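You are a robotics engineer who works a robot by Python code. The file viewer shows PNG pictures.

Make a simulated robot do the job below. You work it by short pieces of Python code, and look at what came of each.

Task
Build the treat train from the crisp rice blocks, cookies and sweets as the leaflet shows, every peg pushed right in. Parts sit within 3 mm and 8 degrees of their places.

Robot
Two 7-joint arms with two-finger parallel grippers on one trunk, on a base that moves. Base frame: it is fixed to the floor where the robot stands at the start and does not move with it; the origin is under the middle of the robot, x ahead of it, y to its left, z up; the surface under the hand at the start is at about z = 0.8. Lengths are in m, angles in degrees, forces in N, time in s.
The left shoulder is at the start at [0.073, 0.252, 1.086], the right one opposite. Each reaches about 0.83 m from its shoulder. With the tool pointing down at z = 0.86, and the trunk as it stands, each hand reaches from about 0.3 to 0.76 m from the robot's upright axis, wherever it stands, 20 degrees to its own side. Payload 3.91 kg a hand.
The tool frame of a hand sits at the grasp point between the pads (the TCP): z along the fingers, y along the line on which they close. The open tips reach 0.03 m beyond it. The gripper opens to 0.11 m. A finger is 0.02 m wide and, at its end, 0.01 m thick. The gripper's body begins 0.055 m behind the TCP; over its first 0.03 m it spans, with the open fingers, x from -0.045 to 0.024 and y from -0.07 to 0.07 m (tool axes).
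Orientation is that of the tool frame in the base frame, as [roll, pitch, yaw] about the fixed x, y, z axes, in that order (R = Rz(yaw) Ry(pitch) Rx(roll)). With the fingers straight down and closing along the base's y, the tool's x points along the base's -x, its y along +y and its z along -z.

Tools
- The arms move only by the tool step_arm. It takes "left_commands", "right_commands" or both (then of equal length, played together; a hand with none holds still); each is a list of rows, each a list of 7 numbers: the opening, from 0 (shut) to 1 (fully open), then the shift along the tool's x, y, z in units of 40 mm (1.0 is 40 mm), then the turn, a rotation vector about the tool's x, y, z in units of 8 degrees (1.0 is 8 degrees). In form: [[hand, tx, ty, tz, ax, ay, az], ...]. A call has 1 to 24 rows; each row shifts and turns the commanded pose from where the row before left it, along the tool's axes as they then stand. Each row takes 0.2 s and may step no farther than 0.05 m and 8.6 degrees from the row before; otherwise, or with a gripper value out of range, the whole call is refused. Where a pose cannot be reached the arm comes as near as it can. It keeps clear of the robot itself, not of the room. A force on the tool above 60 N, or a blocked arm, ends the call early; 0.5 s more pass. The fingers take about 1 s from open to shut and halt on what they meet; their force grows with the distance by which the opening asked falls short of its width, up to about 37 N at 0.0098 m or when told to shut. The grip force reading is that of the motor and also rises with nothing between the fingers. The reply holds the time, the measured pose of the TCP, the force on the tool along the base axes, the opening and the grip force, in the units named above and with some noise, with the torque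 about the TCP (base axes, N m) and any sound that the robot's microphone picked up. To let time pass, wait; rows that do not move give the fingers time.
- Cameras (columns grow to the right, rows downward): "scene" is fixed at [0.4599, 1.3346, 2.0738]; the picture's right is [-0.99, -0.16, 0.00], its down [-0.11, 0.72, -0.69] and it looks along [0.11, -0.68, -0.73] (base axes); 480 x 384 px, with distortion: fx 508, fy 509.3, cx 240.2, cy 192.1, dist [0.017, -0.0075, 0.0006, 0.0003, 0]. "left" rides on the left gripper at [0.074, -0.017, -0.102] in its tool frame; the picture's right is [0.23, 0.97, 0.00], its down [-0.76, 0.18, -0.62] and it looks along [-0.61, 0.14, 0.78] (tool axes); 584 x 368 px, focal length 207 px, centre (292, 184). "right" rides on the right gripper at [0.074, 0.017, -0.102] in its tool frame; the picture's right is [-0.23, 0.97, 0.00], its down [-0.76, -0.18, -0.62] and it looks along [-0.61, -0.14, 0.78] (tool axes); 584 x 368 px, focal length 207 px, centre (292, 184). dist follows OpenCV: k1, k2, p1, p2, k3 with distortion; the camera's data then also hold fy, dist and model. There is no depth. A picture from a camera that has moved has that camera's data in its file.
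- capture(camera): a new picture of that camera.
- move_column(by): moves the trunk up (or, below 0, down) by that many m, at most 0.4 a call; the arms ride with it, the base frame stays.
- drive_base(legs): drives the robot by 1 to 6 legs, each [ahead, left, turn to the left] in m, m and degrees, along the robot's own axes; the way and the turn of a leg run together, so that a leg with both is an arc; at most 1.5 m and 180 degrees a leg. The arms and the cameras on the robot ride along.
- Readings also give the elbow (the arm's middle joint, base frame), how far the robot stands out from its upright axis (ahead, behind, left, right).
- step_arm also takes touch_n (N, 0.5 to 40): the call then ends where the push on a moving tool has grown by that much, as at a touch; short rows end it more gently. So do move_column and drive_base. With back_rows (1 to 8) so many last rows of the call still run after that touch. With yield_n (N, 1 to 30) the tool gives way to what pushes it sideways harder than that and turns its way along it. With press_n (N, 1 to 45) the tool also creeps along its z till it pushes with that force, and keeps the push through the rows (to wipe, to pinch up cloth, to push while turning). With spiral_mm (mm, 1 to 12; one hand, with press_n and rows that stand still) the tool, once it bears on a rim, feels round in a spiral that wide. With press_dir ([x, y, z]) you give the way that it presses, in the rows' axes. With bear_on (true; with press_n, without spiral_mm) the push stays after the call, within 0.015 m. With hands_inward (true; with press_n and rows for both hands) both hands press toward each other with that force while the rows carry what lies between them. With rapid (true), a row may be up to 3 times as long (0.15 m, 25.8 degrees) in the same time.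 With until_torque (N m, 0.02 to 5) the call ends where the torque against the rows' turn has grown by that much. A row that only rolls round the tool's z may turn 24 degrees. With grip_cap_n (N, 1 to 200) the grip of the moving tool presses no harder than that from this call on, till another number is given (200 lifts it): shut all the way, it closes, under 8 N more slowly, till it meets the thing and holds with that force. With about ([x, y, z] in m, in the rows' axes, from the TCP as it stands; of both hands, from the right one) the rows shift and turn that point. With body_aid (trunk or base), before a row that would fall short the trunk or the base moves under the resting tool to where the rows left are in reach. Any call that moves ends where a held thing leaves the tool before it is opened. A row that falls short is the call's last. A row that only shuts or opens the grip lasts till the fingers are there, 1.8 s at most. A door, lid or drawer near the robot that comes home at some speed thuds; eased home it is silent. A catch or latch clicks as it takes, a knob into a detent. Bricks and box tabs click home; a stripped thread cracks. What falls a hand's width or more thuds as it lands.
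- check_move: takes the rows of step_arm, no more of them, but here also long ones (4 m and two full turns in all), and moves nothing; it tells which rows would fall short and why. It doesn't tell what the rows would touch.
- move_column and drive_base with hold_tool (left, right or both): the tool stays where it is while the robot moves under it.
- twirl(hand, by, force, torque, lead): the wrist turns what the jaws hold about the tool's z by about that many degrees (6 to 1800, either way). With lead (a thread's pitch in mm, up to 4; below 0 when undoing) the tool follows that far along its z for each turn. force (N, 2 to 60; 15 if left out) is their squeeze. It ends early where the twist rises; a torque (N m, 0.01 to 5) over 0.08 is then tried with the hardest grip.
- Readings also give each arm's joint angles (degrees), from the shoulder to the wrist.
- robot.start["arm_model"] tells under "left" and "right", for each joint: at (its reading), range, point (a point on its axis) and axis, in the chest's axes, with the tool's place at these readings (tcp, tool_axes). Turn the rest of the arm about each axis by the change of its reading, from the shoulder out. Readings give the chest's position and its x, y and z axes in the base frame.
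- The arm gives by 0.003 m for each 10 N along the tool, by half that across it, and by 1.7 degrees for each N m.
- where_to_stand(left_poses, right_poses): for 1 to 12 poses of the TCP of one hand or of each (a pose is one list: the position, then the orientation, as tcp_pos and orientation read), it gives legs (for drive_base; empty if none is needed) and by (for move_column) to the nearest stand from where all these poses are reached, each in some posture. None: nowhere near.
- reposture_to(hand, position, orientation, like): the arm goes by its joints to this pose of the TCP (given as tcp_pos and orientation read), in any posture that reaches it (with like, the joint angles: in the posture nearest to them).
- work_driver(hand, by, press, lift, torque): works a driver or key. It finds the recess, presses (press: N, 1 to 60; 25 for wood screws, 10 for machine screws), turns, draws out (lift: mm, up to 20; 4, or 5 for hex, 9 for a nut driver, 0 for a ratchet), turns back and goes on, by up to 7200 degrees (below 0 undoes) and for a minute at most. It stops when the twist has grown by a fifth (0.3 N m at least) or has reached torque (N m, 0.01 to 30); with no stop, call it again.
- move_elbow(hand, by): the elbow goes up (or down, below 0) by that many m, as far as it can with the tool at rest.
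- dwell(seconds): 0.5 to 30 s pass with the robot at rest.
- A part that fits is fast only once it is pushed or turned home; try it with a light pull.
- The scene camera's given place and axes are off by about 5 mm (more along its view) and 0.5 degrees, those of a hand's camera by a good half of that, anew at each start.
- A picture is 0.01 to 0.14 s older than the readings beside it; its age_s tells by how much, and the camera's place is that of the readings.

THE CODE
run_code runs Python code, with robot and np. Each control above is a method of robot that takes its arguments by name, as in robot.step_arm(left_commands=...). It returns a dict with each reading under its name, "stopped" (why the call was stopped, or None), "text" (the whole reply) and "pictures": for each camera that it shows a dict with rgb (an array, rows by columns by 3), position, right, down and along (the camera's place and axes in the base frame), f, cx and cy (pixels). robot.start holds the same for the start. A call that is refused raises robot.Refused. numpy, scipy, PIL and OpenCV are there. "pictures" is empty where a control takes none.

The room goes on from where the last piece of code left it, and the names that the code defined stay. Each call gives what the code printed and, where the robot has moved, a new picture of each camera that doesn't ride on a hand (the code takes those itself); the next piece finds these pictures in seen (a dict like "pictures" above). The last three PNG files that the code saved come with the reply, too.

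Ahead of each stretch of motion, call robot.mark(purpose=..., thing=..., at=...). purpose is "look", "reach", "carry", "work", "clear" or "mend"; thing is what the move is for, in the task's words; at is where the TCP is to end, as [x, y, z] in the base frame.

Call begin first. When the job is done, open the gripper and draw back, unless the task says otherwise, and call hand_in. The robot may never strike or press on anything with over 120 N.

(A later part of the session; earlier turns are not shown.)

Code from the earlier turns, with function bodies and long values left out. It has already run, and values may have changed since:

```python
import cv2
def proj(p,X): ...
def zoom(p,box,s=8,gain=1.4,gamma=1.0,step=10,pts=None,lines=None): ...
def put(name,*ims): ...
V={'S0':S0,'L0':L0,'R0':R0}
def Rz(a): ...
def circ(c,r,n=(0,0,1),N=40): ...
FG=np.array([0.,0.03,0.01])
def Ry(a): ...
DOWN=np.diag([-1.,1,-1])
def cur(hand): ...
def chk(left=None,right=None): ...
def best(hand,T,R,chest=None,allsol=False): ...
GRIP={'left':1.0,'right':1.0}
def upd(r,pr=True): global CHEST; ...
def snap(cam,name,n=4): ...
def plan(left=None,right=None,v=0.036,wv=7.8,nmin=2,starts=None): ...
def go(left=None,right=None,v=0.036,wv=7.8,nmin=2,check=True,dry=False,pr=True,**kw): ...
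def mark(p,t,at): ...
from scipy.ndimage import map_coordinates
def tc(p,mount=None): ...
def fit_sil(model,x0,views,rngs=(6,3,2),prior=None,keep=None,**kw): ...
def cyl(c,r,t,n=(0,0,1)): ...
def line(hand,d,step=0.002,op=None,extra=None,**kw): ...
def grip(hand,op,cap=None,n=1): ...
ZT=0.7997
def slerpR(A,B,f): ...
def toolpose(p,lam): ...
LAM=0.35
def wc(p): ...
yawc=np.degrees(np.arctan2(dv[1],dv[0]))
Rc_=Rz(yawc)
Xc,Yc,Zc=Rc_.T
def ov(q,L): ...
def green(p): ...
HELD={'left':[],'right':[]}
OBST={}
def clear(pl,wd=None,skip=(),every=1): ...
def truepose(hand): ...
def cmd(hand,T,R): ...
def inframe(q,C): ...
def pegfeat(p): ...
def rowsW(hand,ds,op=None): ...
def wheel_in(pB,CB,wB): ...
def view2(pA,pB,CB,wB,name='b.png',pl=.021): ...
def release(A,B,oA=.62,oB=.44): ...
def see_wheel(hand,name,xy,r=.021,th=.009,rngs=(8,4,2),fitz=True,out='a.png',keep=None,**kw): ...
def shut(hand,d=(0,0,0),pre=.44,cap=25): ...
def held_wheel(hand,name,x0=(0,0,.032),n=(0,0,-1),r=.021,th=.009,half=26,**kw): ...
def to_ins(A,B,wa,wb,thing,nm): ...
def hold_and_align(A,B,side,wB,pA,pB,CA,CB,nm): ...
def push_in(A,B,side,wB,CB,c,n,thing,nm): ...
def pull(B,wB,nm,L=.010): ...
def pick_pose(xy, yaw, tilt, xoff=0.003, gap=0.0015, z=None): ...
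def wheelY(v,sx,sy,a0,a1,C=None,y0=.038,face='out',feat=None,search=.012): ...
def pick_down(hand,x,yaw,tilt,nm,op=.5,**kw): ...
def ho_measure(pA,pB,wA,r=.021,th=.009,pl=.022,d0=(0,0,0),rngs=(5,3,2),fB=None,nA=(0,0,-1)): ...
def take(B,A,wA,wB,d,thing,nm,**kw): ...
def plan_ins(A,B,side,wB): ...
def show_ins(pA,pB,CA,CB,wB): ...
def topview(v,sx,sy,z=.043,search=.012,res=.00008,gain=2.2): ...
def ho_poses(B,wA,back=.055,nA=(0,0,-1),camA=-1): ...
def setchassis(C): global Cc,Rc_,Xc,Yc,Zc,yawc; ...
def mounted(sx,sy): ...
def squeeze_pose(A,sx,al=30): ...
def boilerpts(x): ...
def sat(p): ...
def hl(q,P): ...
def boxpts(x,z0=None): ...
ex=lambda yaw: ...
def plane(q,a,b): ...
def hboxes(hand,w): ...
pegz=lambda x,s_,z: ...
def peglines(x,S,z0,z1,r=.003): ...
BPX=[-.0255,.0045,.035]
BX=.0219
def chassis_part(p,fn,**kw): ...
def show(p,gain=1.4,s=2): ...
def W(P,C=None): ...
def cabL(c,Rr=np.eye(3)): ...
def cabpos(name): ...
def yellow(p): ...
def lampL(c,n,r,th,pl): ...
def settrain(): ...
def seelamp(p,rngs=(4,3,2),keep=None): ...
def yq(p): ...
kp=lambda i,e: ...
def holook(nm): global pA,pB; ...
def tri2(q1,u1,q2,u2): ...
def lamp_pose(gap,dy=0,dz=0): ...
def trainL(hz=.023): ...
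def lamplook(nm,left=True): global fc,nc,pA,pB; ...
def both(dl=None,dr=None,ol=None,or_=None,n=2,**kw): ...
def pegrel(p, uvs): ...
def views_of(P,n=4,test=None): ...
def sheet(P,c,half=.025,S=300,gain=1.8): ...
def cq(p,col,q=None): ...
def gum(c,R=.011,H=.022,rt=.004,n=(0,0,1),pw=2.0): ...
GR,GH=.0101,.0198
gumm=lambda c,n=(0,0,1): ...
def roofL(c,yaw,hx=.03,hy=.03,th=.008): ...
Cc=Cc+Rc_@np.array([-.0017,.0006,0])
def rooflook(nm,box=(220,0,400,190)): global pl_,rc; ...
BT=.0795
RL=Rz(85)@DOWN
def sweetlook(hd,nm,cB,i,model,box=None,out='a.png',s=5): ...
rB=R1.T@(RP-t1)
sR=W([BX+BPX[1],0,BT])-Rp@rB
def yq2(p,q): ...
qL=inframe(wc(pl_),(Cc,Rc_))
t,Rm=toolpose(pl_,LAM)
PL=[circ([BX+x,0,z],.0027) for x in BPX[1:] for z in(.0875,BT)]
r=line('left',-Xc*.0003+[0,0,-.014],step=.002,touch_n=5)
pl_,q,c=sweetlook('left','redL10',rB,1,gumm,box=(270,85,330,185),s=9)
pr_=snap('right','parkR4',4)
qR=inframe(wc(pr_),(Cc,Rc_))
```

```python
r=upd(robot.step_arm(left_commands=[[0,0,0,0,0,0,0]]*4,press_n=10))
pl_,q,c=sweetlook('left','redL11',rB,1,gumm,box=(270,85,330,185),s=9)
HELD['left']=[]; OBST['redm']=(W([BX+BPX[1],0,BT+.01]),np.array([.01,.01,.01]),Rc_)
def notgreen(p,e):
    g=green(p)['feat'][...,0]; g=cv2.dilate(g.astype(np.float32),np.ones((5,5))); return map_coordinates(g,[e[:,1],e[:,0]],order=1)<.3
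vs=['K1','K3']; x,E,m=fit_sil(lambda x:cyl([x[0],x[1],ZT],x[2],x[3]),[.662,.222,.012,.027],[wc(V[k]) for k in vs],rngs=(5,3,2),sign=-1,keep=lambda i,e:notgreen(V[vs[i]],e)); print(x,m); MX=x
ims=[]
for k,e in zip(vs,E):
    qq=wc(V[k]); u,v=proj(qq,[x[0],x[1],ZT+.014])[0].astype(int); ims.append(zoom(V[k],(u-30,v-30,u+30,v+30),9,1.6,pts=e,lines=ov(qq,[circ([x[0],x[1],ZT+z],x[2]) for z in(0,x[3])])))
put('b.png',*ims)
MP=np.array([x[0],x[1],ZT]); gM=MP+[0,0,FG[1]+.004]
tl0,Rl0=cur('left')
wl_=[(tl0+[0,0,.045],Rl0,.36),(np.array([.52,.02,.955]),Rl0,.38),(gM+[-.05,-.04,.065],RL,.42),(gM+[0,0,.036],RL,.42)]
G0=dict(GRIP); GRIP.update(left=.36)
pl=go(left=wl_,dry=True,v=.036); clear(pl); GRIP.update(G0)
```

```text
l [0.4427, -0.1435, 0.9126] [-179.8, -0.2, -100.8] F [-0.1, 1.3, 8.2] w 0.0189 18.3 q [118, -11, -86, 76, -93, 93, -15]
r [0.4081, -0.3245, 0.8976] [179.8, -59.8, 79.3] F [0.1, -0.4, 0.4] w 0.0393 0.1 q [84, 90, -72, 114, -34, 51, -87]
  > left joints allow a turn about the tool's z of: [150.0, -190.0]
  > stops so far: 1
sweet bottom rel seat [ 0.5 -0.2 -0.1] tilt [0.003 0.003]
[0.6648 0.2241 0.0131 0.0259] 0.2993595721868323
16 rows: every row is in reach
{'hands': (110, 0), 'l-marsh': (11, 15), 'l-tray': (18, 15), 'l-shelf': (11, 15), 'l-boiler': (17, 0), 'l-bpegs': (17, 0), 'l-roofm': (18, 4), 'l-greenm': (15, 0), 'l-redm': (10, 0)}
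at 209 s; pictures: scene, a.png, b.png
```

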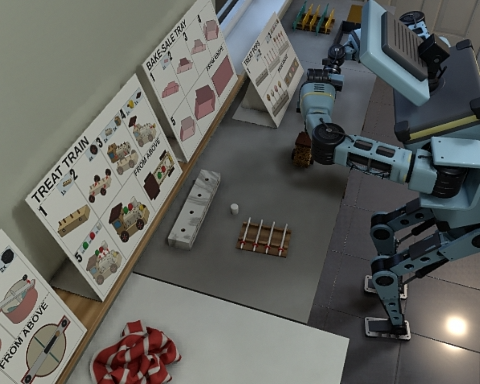

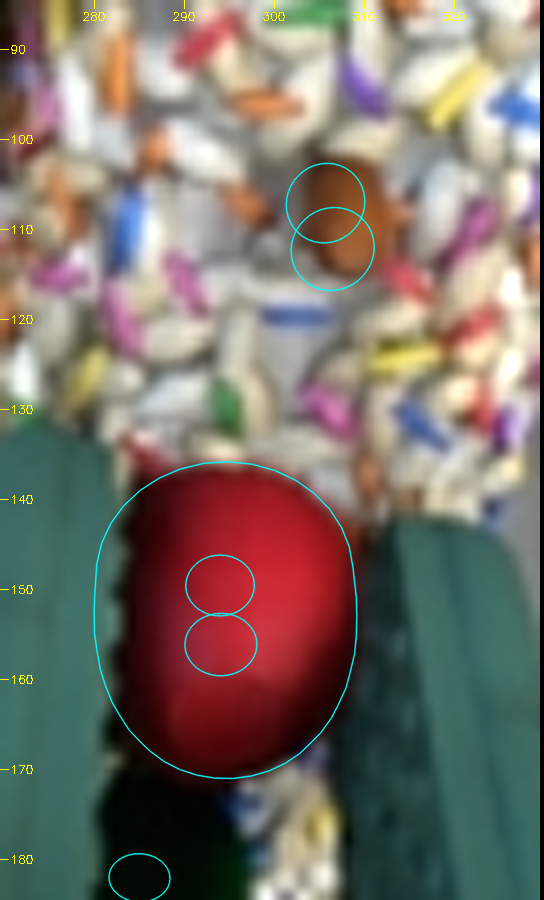

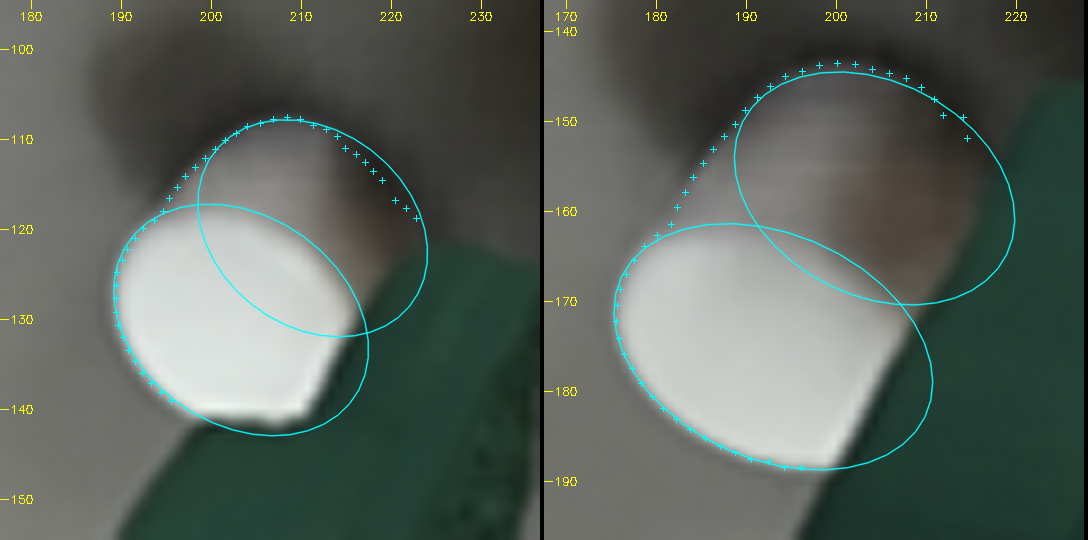

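```python
MP=np.array([.664,.2235,ZT]); MR,MH=.0125,.026
OBST['marsh']=(MP+[0,0,MH/2],np.array([.0115,.0115,MH/2]),Rz(60))
G0=dict(GRIP); GRIP.update(left=.36)
for yaw,tilt in((55,15),(65,15),(60,20),(70,20)):
    gM,RM=pick_pose(MP,yaw,tilt,xoff=-.002,gap=.003); hx=Rz(yaw)@np.array([-1.,0,0])
    wl_=[(tl0+[0,0,.05],Rl0,.36),(np.array([.53,.02,.955]),slerpR(Rl0,RM,.4),.38),(gM+hx*.065+[0,0,.055],RM,.4),(gM+hx*.012+[0,0,.03],RM,.4)]
    print(yaw,tilt,RM.T@(MP-gM),best('left',gM,RM)); pl=go(left=wl_,dry=True,v=.036); clear(pl)
    GRIP['left']=.4; clear(plan(left=[(gM,RM,.34)],starts={'left':wl_[-1]})); GRIP['left']=.36
GRIP.update(G0)
```

```text
55 15 [-0.0005  0.      0.0353] (34, [118, 23, -100, 66, -102, 81, -80], [0.39, 0.36, 1.08])
15 rows: every row is in reach
{'hands': (110, 0), 'l-marsh': (14, 14), 'l-tray': (17, 14), 'l-boiler': (17, 0), 'l-bpegs': (17, 0), 'l-roofm': (20, 4), 'l-greenm': (15, 0), 'l-redm': (10, 0)}
{'hands': (417, 0), 'l-table': (2, 2), 'l-marsh': (6, 2), 'l-tray': (11, 2)}
65 15 [-0.0005 -0.      0.0353] (32, [118, 21, -100, 62, -101, 83, -72], [0.39, 0.34, 1.07])
15 rows: every row is in reach
{'hands': (110, 0), 'l-marsh': (14, 14), 'l-tray': (20, 14), 'l-boiler': (17, 0), 'l-bpegs': (17, 0), 'l-roofm': (20, 4), 'l-greenm': (15, 0), 'l-redm': (10, 0)}
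{'hands': (421, 0), 'l-table': (2, 2), 'l-marsh': (6, 2), 'l-tray': (12, 2)}
60 20 [0.0003 0.     0.036 ] (32, [119, 22, -103, 66, -105, 83, -72], [0.39, 0.35, 1.08])
15 rows: every row is in reach
{'hands': (110, 0), 'l-marsh': (15, 14), 'l-tray': (19, 14), 'l-boiler': (17, 0), 'l-bpegs': (17, 0), 'l-roofm': (20, 4), 'l-greenm': (15, 0), 'l-redm': (10, 0)}
{'hands': (406, 0), 'l-table': (2, 2), 'l-marsh': (7, 2), 'l-tray': (12, 2)}
70 20 [ 0.0003 -0.      0.036 ] (30, [119, 19, -103, 61, -103, 85, -65], [0.39, 0.33, 1.08])
15 rows: every row is in reach
{'hands': (110, 0), 'l-marsh': (14, 14), 'l-tray': (23, 14), 'l-boiler': (17, 0), 'l-bpegs': (17, 0), 'l-roofm': (20, 4), 'l-greenm': (15, 0), 'l-redm': (10, 0)}
{'hands': (409, 0), 'l-table': (2, 2), 'l-marsh': (6, 2), 'l-tray': (16, 2)}
at 209 s; pictures: scene
```

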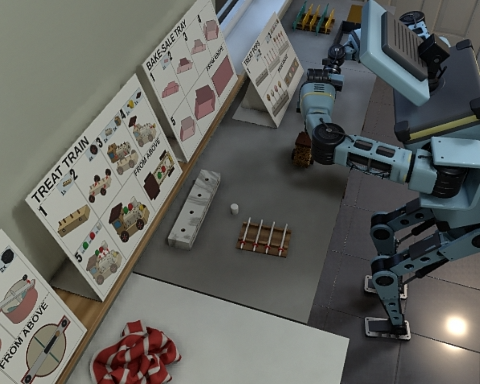

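```python
YM,TM=70,18
gM,RM=pick_pose(MP,YM,TM,xoff=.002,gap=.003); hx=Rz(YM)@np.array([-1.,0,0])
mark('clear','red gumdrop',tl0+[0,0,.05])
r=grip('left',.36); tl0,Rl0=cur('left')
wl_=[(tl0+[0,0,.052],Rl0,.36),(np.array([.53,.02,.958]),slerpR(Rl0,RM,.4),.38),(gM+hx*.065+[0,0,.055],RM,.42),(gM+hx*.014+[0,0,.032],RM,.42)]
pl=go(left=wl_,dry=True,v=.036); clear(pl)
mark('reach','marshmallow',gM)
r=go(left=wl_,v=.036)
pl_=snap('left','maL0',4); pr_=snap('right','parkR5',4)
q=wc(pl_); put('a.png',zoom(pl_,(245,110,345,200),9,1.8,lines=ov(q,[circ(MP+[0,0,z],MR) for z in(0,MH)])))
put('b.png',zoom(pr_,(235,0,325,100),9,1.5))
```

```text
l [0.4428, -0.1435, 0.9126] [-180.0, -0.3, -100.7] F [-0.4, 0.2, 0.3] w 0.0399 0.1 q [118, -11, -86, 76, -93, 93, -15]
r [0.4086, -0.3248, 0.8976] [179.8, -59.8, 79.3] F [0.7, 0.5, -0.9] w 0.0393 0.1 q [84, 90, -72, 114, -34, 51, -87]
  > left joints allow a turn about the tool's z of: [150.0, -190.0]
  > stops so far: 1
15 rows: every row is in reach
{'hands': (111, 0), 'l-marsh': (15, 14), 'l-tray': (21, 14), 'l-shelf': (24, 14), 'l-boiler': (18, 0), 'l-bpegs': (17, 0), 'l-roofm': (23, 4), 'l-greenm': (15, 0), 'l-redm': (10, 0)}
l [0.6599, 0.2053, 0.8635] [179.7, 18.4, -110.2] F [-0.4, 0.2, 0.9] w 0.0461 0.0 q [118, 19, -96, 62, -105, 91, -66]
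r [0.4086, -0.3248, 0.8975] [179.8, -59.8, 79.3] F [0.8, 0.9, 0.7] w 0.0393 0.1 q [84, 90, -72, 114, -34, 51, -87]
  > left joints allow a turn about the tool's z of: [100.0, -260.0]
  > stops so far: 1
at 214 s; pictures: scene, a.png, b.png
```

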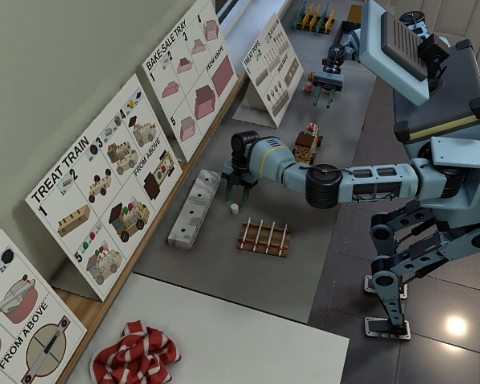

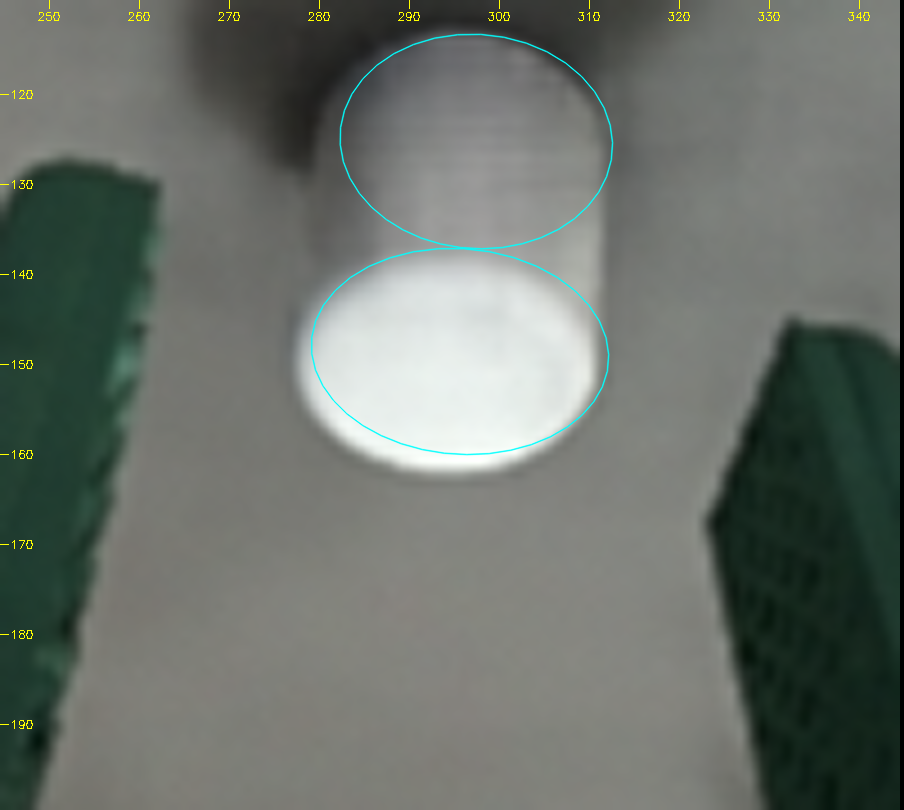

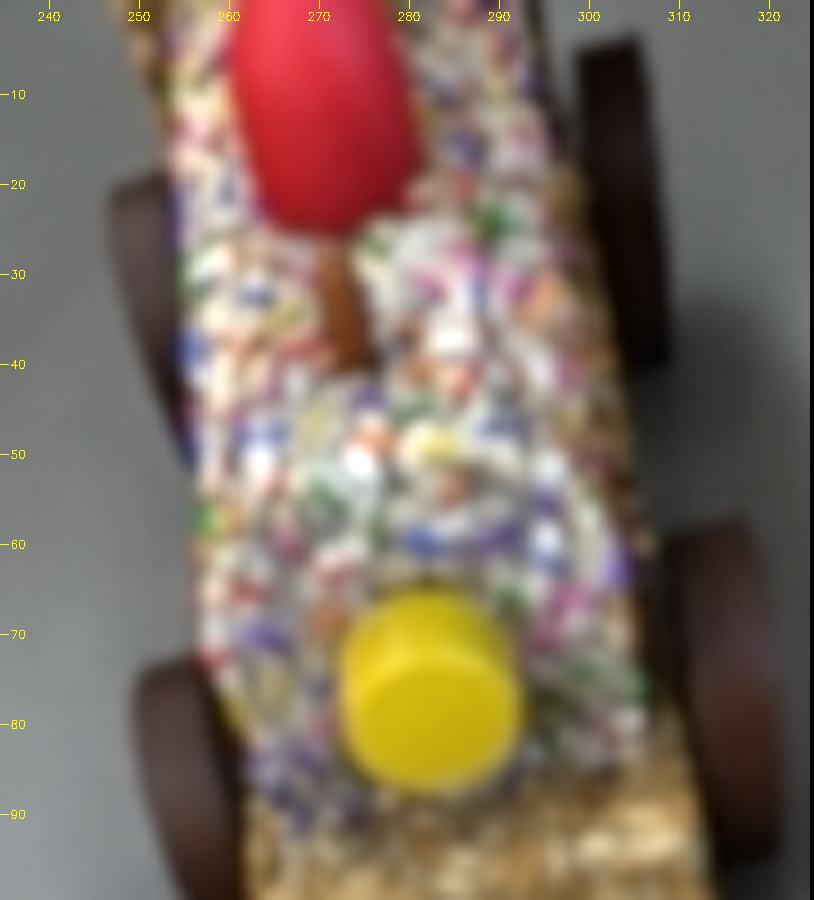

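```python
def fitmarsh(q,x0,keep=None,rngs=(4,3,2),fix=None):
    if fix is None: return fit_sil(lambda x:cyl([x[0],x[1],ZT],x[2],x[3]),x0,[q],rngs=rngs,sign=-1,keep=keep)
    return fit_sil(lambda x:cyl([x[0],x[1],ZT],*fix),x0[:2],[q],rngs=rngs,sign=-1,keep=keep)
x,E,m=fitmarsh(q,[*MP[:2],MR,MH]); print(x,m)
put('a.png',zoom(pl_,(265,100,325,170),11,1.8,pts=E[0],lines=ov(q,[circ([x[0],x[1],ZT+z],x[2]) for z in(0,x[3])])))
MP=np.array([x[0],x[1],ZT]); MR,MH=x[2:]
gM,RM=pick_pose(MP,YM,TM,xoff=.002,gap=.003)
r=go(left=[cmd('left',gM+[0,0,.003],RM)+(.34,)],v=.014)
pl_=snap('left','maL1',4); q=wc(pl_); t1,R1=toolpose(pl_,LAM); print('to go',R1.T@(gM-t1))
put('b.png',zoom(pl_,(255,115,340,200),10,1.8,lines=ov(q,[circ(MP+[0,0,z],MR) for z in(0,MH)])))
```

```text
[0.6654 0.2236 0.0128 0.0274] 0.20225457150803478
l [0.6626, 0.2145, 0.8379] [-179.9, 18.0, -110.1] F [-0.2, -0.1, -1.0] w 0.0381 0.0 q [117, 20, -96, 62, -106, 89, -67]
r [0.4082, -0.3237, 0.8972] [179.8, -59.8, 79.3] F [0.1, -0.3, -0.8] w 0.0393 0.1 q [83, 91, -69, 115, -33, 51, -86]
  > left joints allow a turn about the tool's z of: [100.0, -260.0]
  > stops so far: 1
to go [-0.0013  0.0004  0.0034]
at 215 s; pictures: scene, a.png, b.png
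```

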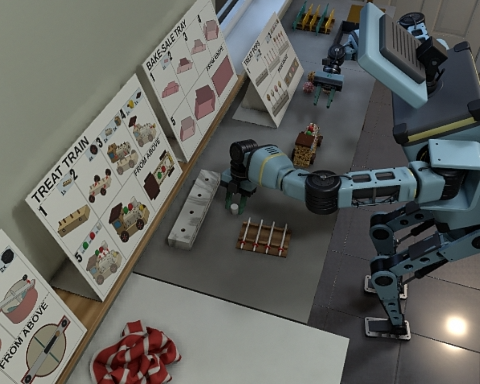

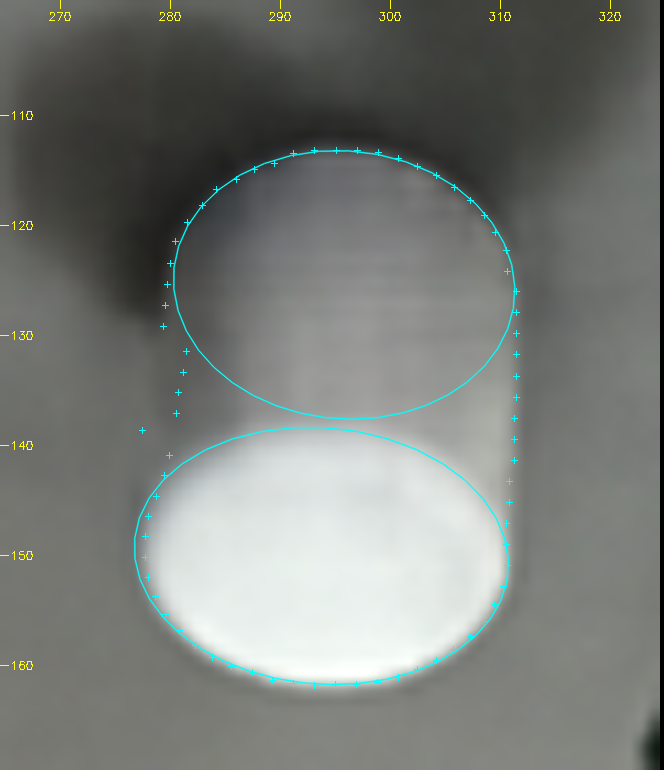

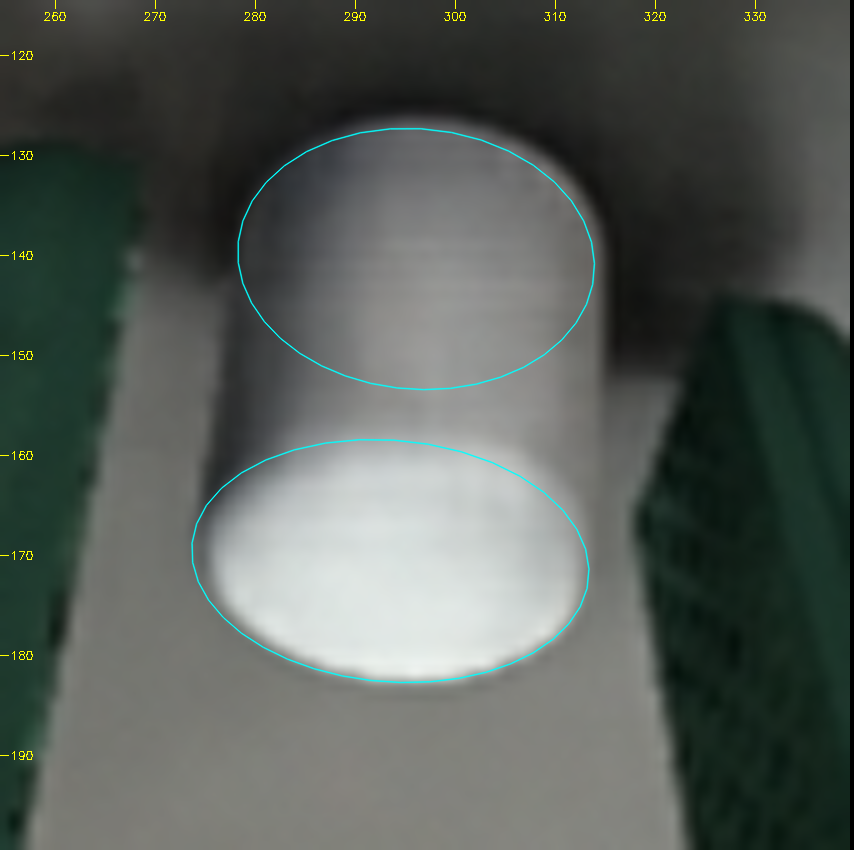

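```python
r=shut('left',(0,.0004,.002),pre=.3,cap=15)
pl_=snap('left','maL2',5); t1,R1=toolpose(pl_,LAM)
nM=R1.T@np.array([0,0,1.]); m0=R1.T@(MP-t1); print('prior',m0,nM)
def marshm(c,n,r=.0131,h=.028,e=.0018):
    c=np.array(c); n=np.array(n); return np.vstack([circ(c+n*z,rr,n,48) for z,rr in((0,r-e),(e*.3,r-e*.3),(e,r),(h-e,r),(h-e*.3,r-e*.3),(h,r-e))])
# shape from the two free-standing views
x,E,m=fit_sil(lambda x:marshm([x[0],x[1],ZT],(0,0,1),x[2],x[3]),[*MP[:2],.013,.028],[wc(V['maL1'])],rngs=(3,2,2),sign=-1,keep=lambda i,e:(e[:,0]>285)|(e[:,1]>168)); print('shape',x,m); MR,MH=x[2:]
qt=tc(pl_); e1=np.cross([0,1.,0],nM)
x,E,m=fit_sil(lambda x:marshm(m0*[1,0,1]+e1*x[0]+[0,x[1],0],nM,MR,MH),[0,0],[qt],rngs=(4,3,2),sign=-1,keep=lambda i,e:notgreen(pl_,e),prior=[.005,.0005]); print(x,m)
mB=m0*[1,0,1]+e1*x[0]+[0,x[1],0]; print(mB)
put('a.png',zoom(pl_,(255,115,340,200),10,1.8,pts=E[0],lines=hl(qt,marshm(mB,nM,MR,MH))))
```

```text
l [0.6616, 0.2154, 0.8347] [180.0, 17.9, -110.1] F [-1.3, -0.8, 0.5] w 0.0255 12.0 q [117, 20, -96, 62, -106, 88, -67]
r [0.4081, -0.3237, 0.8973] [179.8, -59.8, 79.3] F [-0.5, 0.3, 0.3] w 0.0393 0.0 q [83, 91, -69, 115, -33, 51, -86]
  > left joints allow a turn about the tool's z of: [100.0, -260.0]
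  > stops so far: 1
prior [ 0.0022 -0.0012  0.036 ] [-0.3079 -0.0007 -0.9514]
shape [0.6643 0.2213 0.0124 0.03  ] 0.17814577904085313
[-0.0016  0.    ] 0.11487466708851818
[0.0038 0.     0.0355]
at 216 s; pictures: scene, a.png
```

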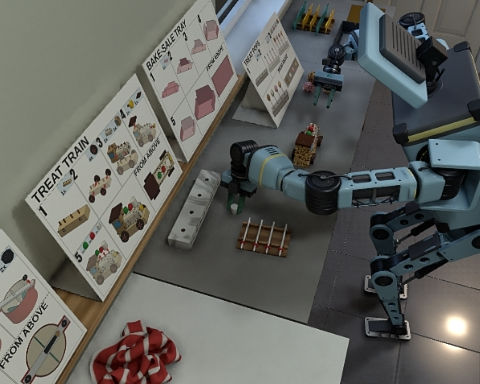

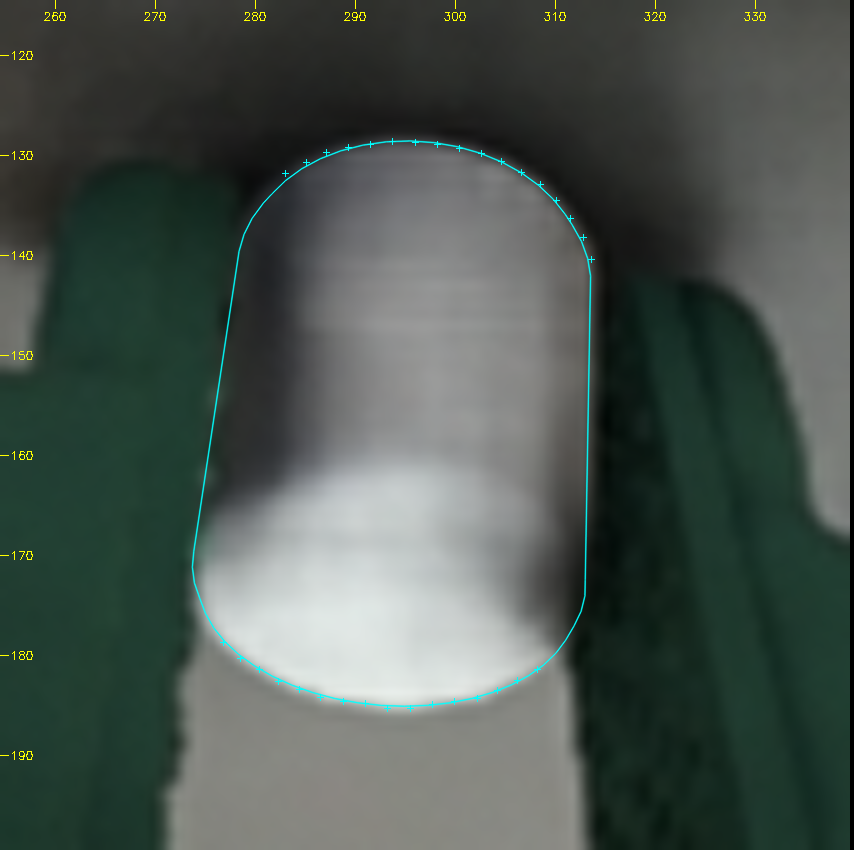

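```python
def marshm(c,n,r=.013,h=.028,e=.0018):
    c=np.array(c); n=np.array(n); a=np.radians([0,30,60,90])
    return np.vstack([circ(c+n*z,rr,n,72) for z,rr in [(e-e*np.cos(t),r-e+e*np.sin(t)) for t in a]+[(h-e+e*np.cos(t),r-e+e*np.sin(t)) for t in a]])
def mq(p,q):
    q=dict(q); q['flt']=np.log(p['flt']+12)*60; return q
for nm,kp in(('maL0',lambda e:(e[:,0]>283)|(e[:,1]>145)|(e[:,1]<128)),('maL1',lambda e:(e[:,1]<160)|(e[:,1]>172)|(e[:,0]<290))):
    for e_ in(.001,.002,.003):
        x,E,m=fit_sil(lambda x:marshm([x[0],x[1],ZT],(0,0,1),x[2],x[3],e_),[*MP[:2],.013,.028],[wc(V[nm])],rngs=(3,2,2),sign=-1,keep=lambda i,e:kp(e)); print(nm,e_,x,round(m,3))
for e_ in(.001,.002,.003):
    x,E,m=fit_sil(lambda x:marshm(m0*[1,0,1]+e1*x[0]+[0,x[1],0],nM,.013,x[2],e_),[0,0,.028],[qt],rngs=(4,3,2),sign=-1,keep=lambda i,e:notgreen(pl_,e)); print(e_,x,round(m,3),m0*[1,0,1]+e1*x[0])
```

```text
maL0 0.001 [0.6653 0.2231 0.0128 0.0284] 0.187
maL0 0.002 [0.6652 0.2225 0.0128 0.0294] 0.106
maL0 0.003 [0.6651 0.222  0.0128 0.0306] 0.102
maL1 0.001 [0.6642 0.2217 0.0122 0.0295] 0.214
maL1 0.002 [0.6641 0.221  0.0122 0.0304] 0.208
maL1 0.003 [0.6641 0.2206 0.0123 0.0312] 0.168
0.001 [-0.0005  0.0001  0.0285] 0.098 [ 0.0027 -0.      0.0358]
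0.002 [-0.0011  0.      0.0293] 0.095 [ 0.0032 -0.      0.0357]
0.003 [-0.0016 -0.0001  0.0302] 0.089 [ 0.0038 -0.      0.0355]
at 216 s; pictures: none, as the robot has not moved
```

```python
MR,MH=.013,.0297; mB=np.array([.0035,0,.0356])
mm=lambda c,n=None:marshm(c,nM,MR,MH,.0025)
OBST.pop('marsh',None); HELD['left']=[(mB+nM*.015,np.array([.014,.013,.016]))]
RMp=Rz(yawc+180)@Ry(-17.93)@DOWN; print(Rc_.T@RMp@nM)
sM=W([BX+BPX[2],0,BT])-RMp@mB
tl0,Rl0=cur('left')
wl_=[(tl0+hx*.03+[0,0,.04],Rl0),(np.array([.55,.02,.955]),slerpR(Rl0,RMp,.6)),(sM-Xc*.03+Yc*.035+[0,0,.05],RMp),(sM+[0,0,.032],RMp)]
pl=go(left=wl_,dry=True,v=.036); clear(pl)
clear(plan(left=[(sM,RMp)],starts={'left':wl_[-1]}))
```

```text
[-0.0001  0.0007  1.    ]
16 rows: left hand would fall short: row 12, 13, 14, 15 (row 12: the arm would meet the robot's body; short by 0.011 m and 0.0 degrees; no clear posture reaches the last pose from here; it does with the base 0.0 m ahead and -0.1 to the left; it does with the tool turned by [-25.0, -16.0, -7.0] degrees about the base axes; with body_aid the robot looks for a place from which the rows are in reach)
{'hands': (37, 15), 'l-table': (7, 0), 'l-bpegs': (16, 15), 'l-roofm': (16, 11), 'l-redm': (16, 15)}
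{'hands': (36, 0), 'l-boiler': (-5, 2), 'l-bpegs': (1, 2), 'l-lampm': (12, 2), 'l-redm': (2, 1)}
at 216 s; pictures: scene
```

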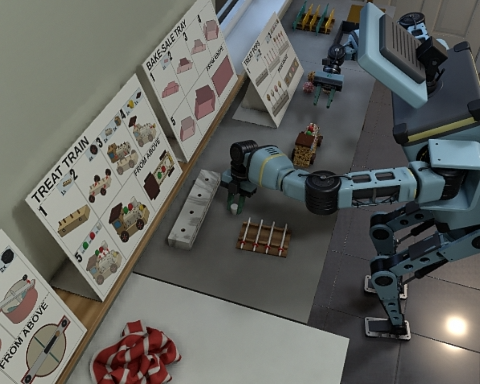

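```python
Pm=W([BX+BPX[2],0,BT])
def tryp(phi,tilt,cB):
    R=Rz(yawc+180+phi)@Ry(-tilt)@DOWN; s=Pm-R@cB
    mid=(np.array([.55,.02,.955]),Rz((yawc+180+phi+70)/2)@Ry(-tilt)@DOWN)
    P=[(tl0+hx*.03+[0,0,.04],Rl0),mid,(s-Xc*.03+Yc*.035+[0,0,.05],R),(s+[0,0,.032],R),(s-[0,0,.004],R)]
    print(phi,tilt,best('left',s,R),'|',chk(left=P)[:230])
for phi in(0,15,25,35,-25,155,180): tryp(phi,17.93,mB)
for tilt in(10,5,0,-5): tryp(0,tilt,np.array([0,0,.0345]))
tryp(20,10,np.array([0,0,.0345]))
```

```text
0 17.93 None | left hand would fall short: row 3, 4, 5 (row 3: the arm would meet the robot's body; short by 0.083 m and 2.0 degrees; no clear posture reaches the last pose from here; it does with the base 0.0 m ahead and -0.1 to the left; it do
15 17.93 None | left hand would fall short: row 3, 4, 5 (row 3: the arm would meet the robot's body; short by 0.083 m and 5.0 degrees; no clear posture reaches the last pose from here; it does with the base 0.0 m ahead and -0.1 to the left; it do
25 17.93 None | left hand would fall short: row 3, 4, 5 (row 3: the arm would meet the robot's body; short by 0.093 m and 8.0 degrees; no clear posture reaches the last pose from here; it does with the base 0.0 m ahead and -0.1 to the left; it do
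35 17.93 None | left hand would fall short: row 3, 4, 5 (row 3: the arm would meet the robot's body; short by 0.092 m and 11.0 degrees; no clear posture reaches the last pose from here; it does with the base 0.0 m ahead and -0.1 to the left; it d
-25 17.93 None | left hand would fall short: row 3, 4, 5 (row 3: the arm would meet the robot's body; short by 0.058 m and 2.0 degrees; no clear posture reaches the last pose from here; it does with the base -0.071 m ahead and -0.071 to the left; 
155 17.93 (16, [124, -7, -92, 74, -73, 76, 133], [0.4, 0.18, 1.1]) | every row is in reach
180 17.93 (8, [128, -5, -96, 82, -78, 67, 164], [0.4, 0.2, 1.12]) | every row is in reach
0 10 None | left hand would fall short: row 3, 4, 5 (row 3: the arm would meet the robot's body; short by 0.048 m and 1.0 degrees; no clear posture reaches the last pose from here; it does with the base -0.071 m ahead and -0.071 to the left; 
0 5 (3, [129, -20, -96, 65, -81, 90, -17], [0.37, 0.11, 1.13]) | left hand would fall short: row 3, 4, 5 (row 3: the arm would meet the robot's body; short by 0.023 m and 1.0 degrees; no clear posture reaches the last pose from here; it does with the base -0.071 m ahead and -0.071 to the left; 
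0 0 (7, [128, -16, -95, 70, -81, 86, -16], [0.38, 0.13, 1.12]) | left hand would fall short: row 4, 5 (row 4: the arm would meet the robot's body; short by 0.05 m and 0.0 degrees; the last pose is in reach with the trunk moved by 0.05 m; with body_aid the robot looks for a place from which the 
0 -5 (11, [127, -12, -94, 74, -82, 82, -15], [0.39, 0.15, 1.12]) | every row is in reach
20 10 None | left hand would fall short: row 3, 4, 5 (row 3: the arm would meet the robot's body; short by 0.049 m and 4.0 degrees; no clear posture reaches the last pose from here; it does with the base -0.071 m ahead and -0.071 to the left;
at 216 s; pictures: scene
```

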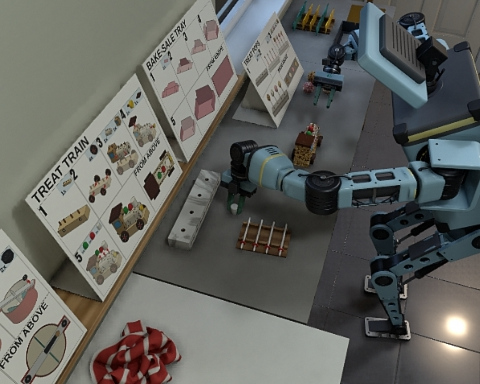

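```python
PH=160; YE=yawc+180+PH
RMp=Rz(YE)@Ry(-17.93)@DOWN; sM=Pm-RMp@mB; print(Rc_.T@RMp@nM, best('left',sM,RMp), best('left',sM+[0,0,.032],RMp))
wl_=[(tl0+hx*.03+[0,0,.04],Rz(78)@Ry(-17)@DOWN),(np.array([.575,.08,.93]),Rz(125)@Ry(-4)@DOWN),(np.array([.51,-.07,.965]),Rz(185)@Ry(-4)@DOWN),(sM-Xc*.015+Yc*.022+[0,0,.05],Rz(YE-12)@Ry(-15)@DOWN),(sM+[0,0,.032],RMp)]
pl=go(left=wl_,dry=True,v=.036,wv=8.2); clear(pl)
clear(plan(left=[(sM,RMp)],starts={'left':wl_[-1]}))
```

```text
[-0.0002 -0.0007  1.    ] (16, [124, -7, -92, 76, -74, 74, 139], [0.4, 0.18, 1.1]) (16, [128, -7, -91, 75, -71, 76, 139], [0.4, 0.18, 1.13])
23 rows: every row is in reach
{'hands': (106, 22), 'l-table': (7, 0), 'l-shelf': (23, 1), 'l-bpegs': (15, 22), 'l-roofm': (19, 13), 'l-redm': (11, 22)}
{'hands': (103, 1), 'l-boiler': (-5, 2), 'l-bpegs': (-2, 1), 'l-lampm': (15, 2), 'l-redm': (2, 2)}
at 216 s; pictures: scene
```

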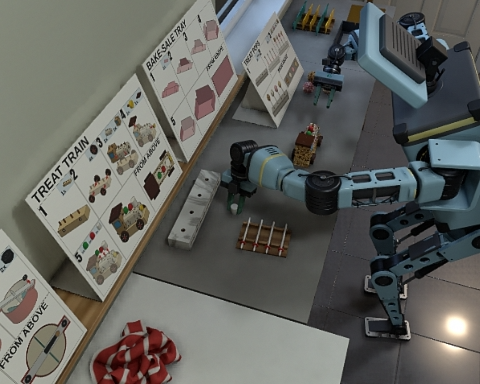

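```python
wl_[2]=(np.array([.515,-.075,.968]),wl_[2][1])
mark('carry','marshmallow',sM)
r=go(left=wl_,v=.036,wv=8.2)
def marshlook(nm):
    global pl_,pr_,c
    pl_,q,c=sweetlook('left',nm,mB,2,mm,box=(240,40,360,200),s=6)
    pr_=snap('right',nm+'R',4); qR=inframe(wc(pr_),(Cc,Rc_))
    put('b.png',zoom(pr_,(245,0,305,55),16,1.3,lines=ov(qR,PL+[circ(c+[0,0,.0025],MR)])))
    return q
q=marshlook('maL3')
```

```text
l [0.4418, -0.1651, 0.9477] [-180.0, 18.2, 59.0] F [0.1, -0.2, -0.2] w 0.0252 12.5 q [117, -8, -77, 76, -86, 88, 142]
r [0.4082, -0.3237, 0.8973] [179.8, -59.8, 79.3] F [-0.5, 0.6, 0.4] w 0.0393 0.2 q [83, 91, -69, 115, -33, 51, -86]
  > left joints allow a turn about the tool's z of: [310.0, -30.0]
  > stops so far: 1
sweet bottom rel seat [-0.9 -0.5 32.4] tilt [ 0.293 -0.108]
at 221 s; pictures: scene, a.png, b.png
```

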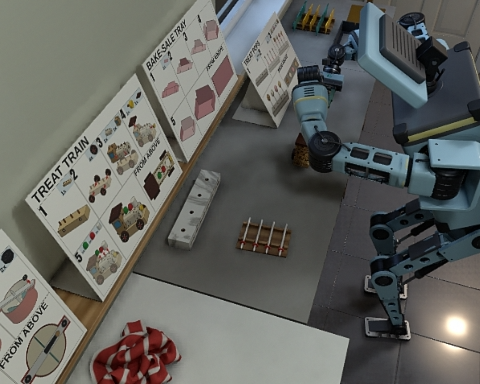

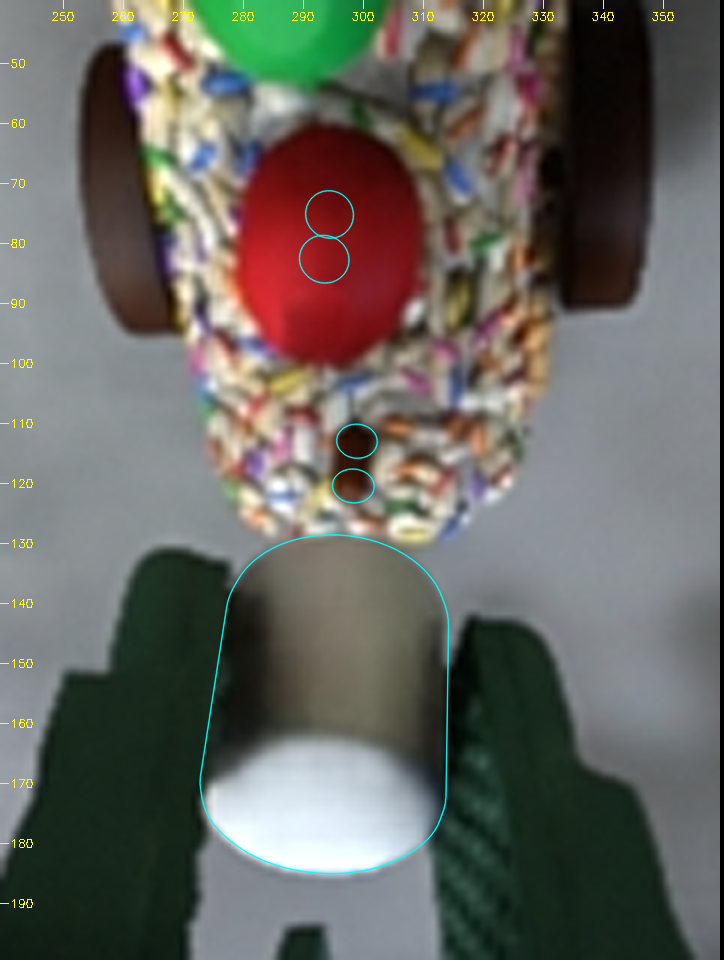

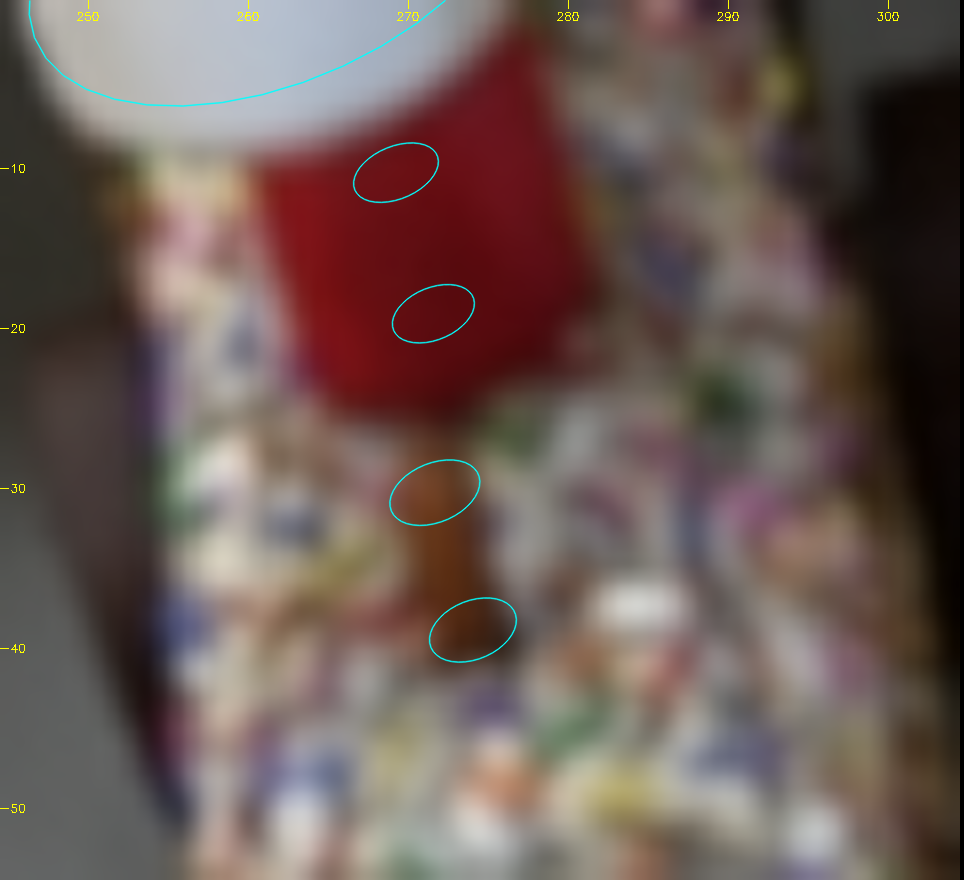

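```python
t,Rm=cur('left'); r=go(left=[(t+Rc_@np.array([-.0003,.0004,-.016]),Rm)],v=.01)
q=marshlook('maL4')
def marshfit(x0):
    qL=inframe(wc(pl_),(Cc,Rc_)); qR=inframe(wc(pr_),(Cc,Rc_)); t,Rm=toolpose(pl_,LAM); n=Rc_.T@Rm@nM
    M=lambda x:marshm(x,n,MR,MH,.0025)
    def qw(p,q):
        q=dict(q); q['flt']=np.repeat(p['flt'].min(-1)[...,None],3,-1); return q
    x,E,m=fit_sil(M,x0,[qL,qw(pr_,qR)],rngs=(4,2,2),sign=-1,keep=lambda i,e:(notgreen(pl_,e)&(e[:,1]>170)) if i==0 else (e[:,1]>proj(qR,x0)[0][1]+1))
    print('fit rel seat',np.round((x-[BX+BPX[2],0,BT])*1000,1),round(m,2))
    put('a.png',zoom(pl_,(260,70,335,195),8,1.6,pts=E[0],lines=hl(qL,M(x))+ov(qL,PL)+hl(qL,gumm([BX+BPX[1],0,BT]))))
    put('b.png',zoom(pr_,(245,0,305,55),16,1.3,pts=E[1],lines=hl(qR,M(x))+ov(qR,PL[2:])))
    return x
x=marshfit(c+[.001,0,-.001])
```

```text
l [0.4429, -0.1648, 0.9312] [-180.0, 18.2, 59.0] F [-0.3, 0.6, 0.5] w 0.0252 12.4 q [115, -7, -78, 76, -87, 87, 141]
r [0.4081, -0.3237, 0.8972] [179.8, -59.8, 79.3] F [0.5, -0.2, -0.5] w 0.0393 0.0 q [83, 91, -69, 115, -33, 51, -86]
  > left joints allow a turn about the tool's z of: [310.0, -30.0]
  > stops so far: 1
sweet bottom rel seat [-0.7  0.4 16.3] tilt [ 0.293 -0.108]
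fit rel seat [ 0.7 -0.2 15.4] 0.1
at 222 s; pictures: scene, a.png, b.png
```

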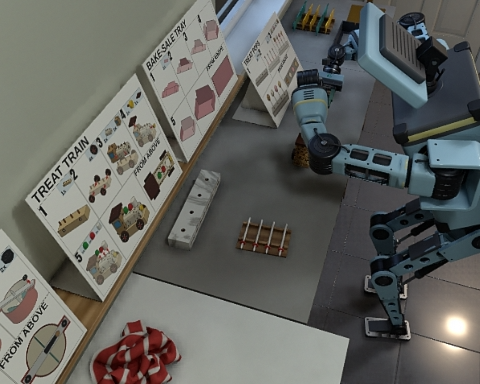

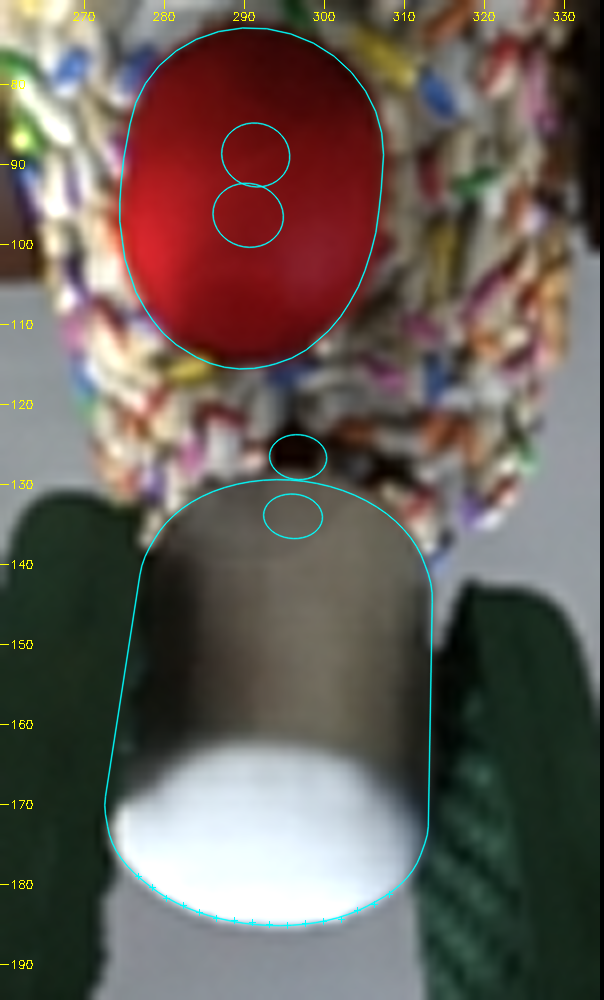

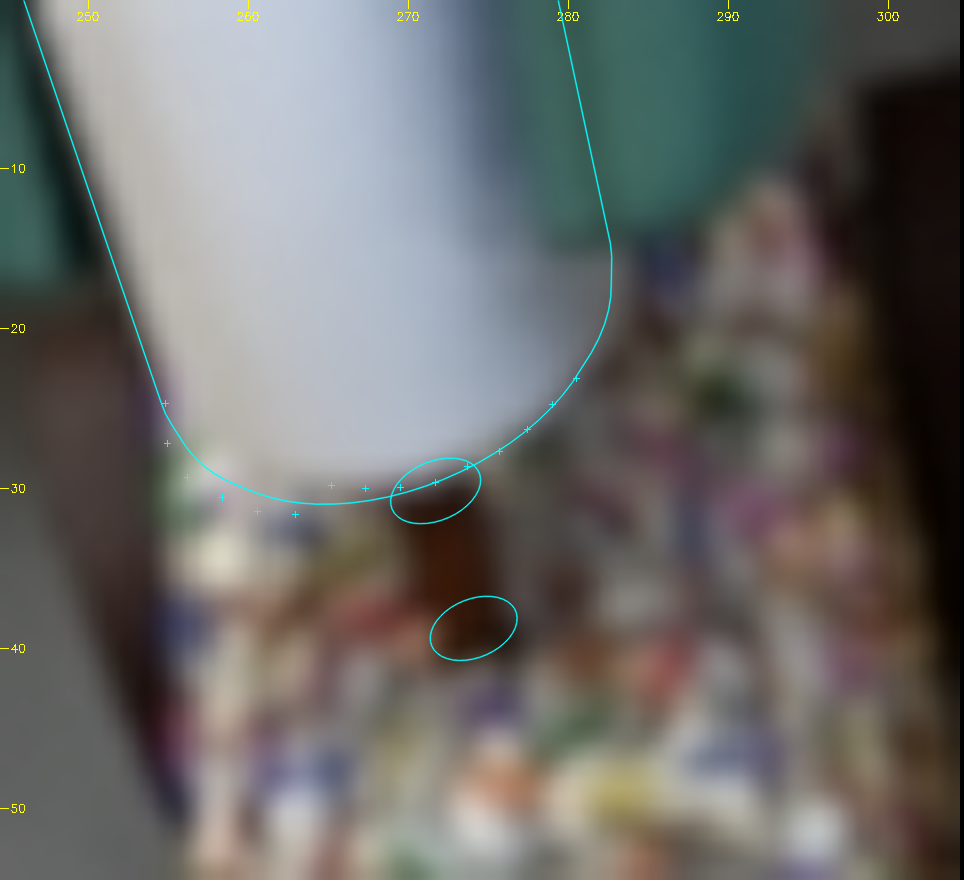

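```python
mark('work','marshmallow',sM)
r=line('left',-Xc*.0003+[0,0,-.0195],step=.0022,touch_n=5)
q=marshlook('maL5')
```

```text
l [0.4421, -0.1646, 0.9148] [179.9, 18.2, 59.0] F [0.4, 0.2, 4.8] w 0.0252 12.8 q [114, -7, -79, 76, -88, 85, 141]
r [0.408, -0.3237, 0.8974] [179.8, -59.8, 79.3] F [-0.6, 0.2, -0.6] w 0.0393 0.1 q [83, 91, -69, 115, -33, 51, -86]
  > left joints allow a turn about the tool's z of: [310.0, -30.0]
  > stops so far: 1
sweet bottom rel seat [-1.1  0.2  0.1] tilt [ 0.293 -0.106]
at 224 s; pictures: scene, a.png, b.png
```

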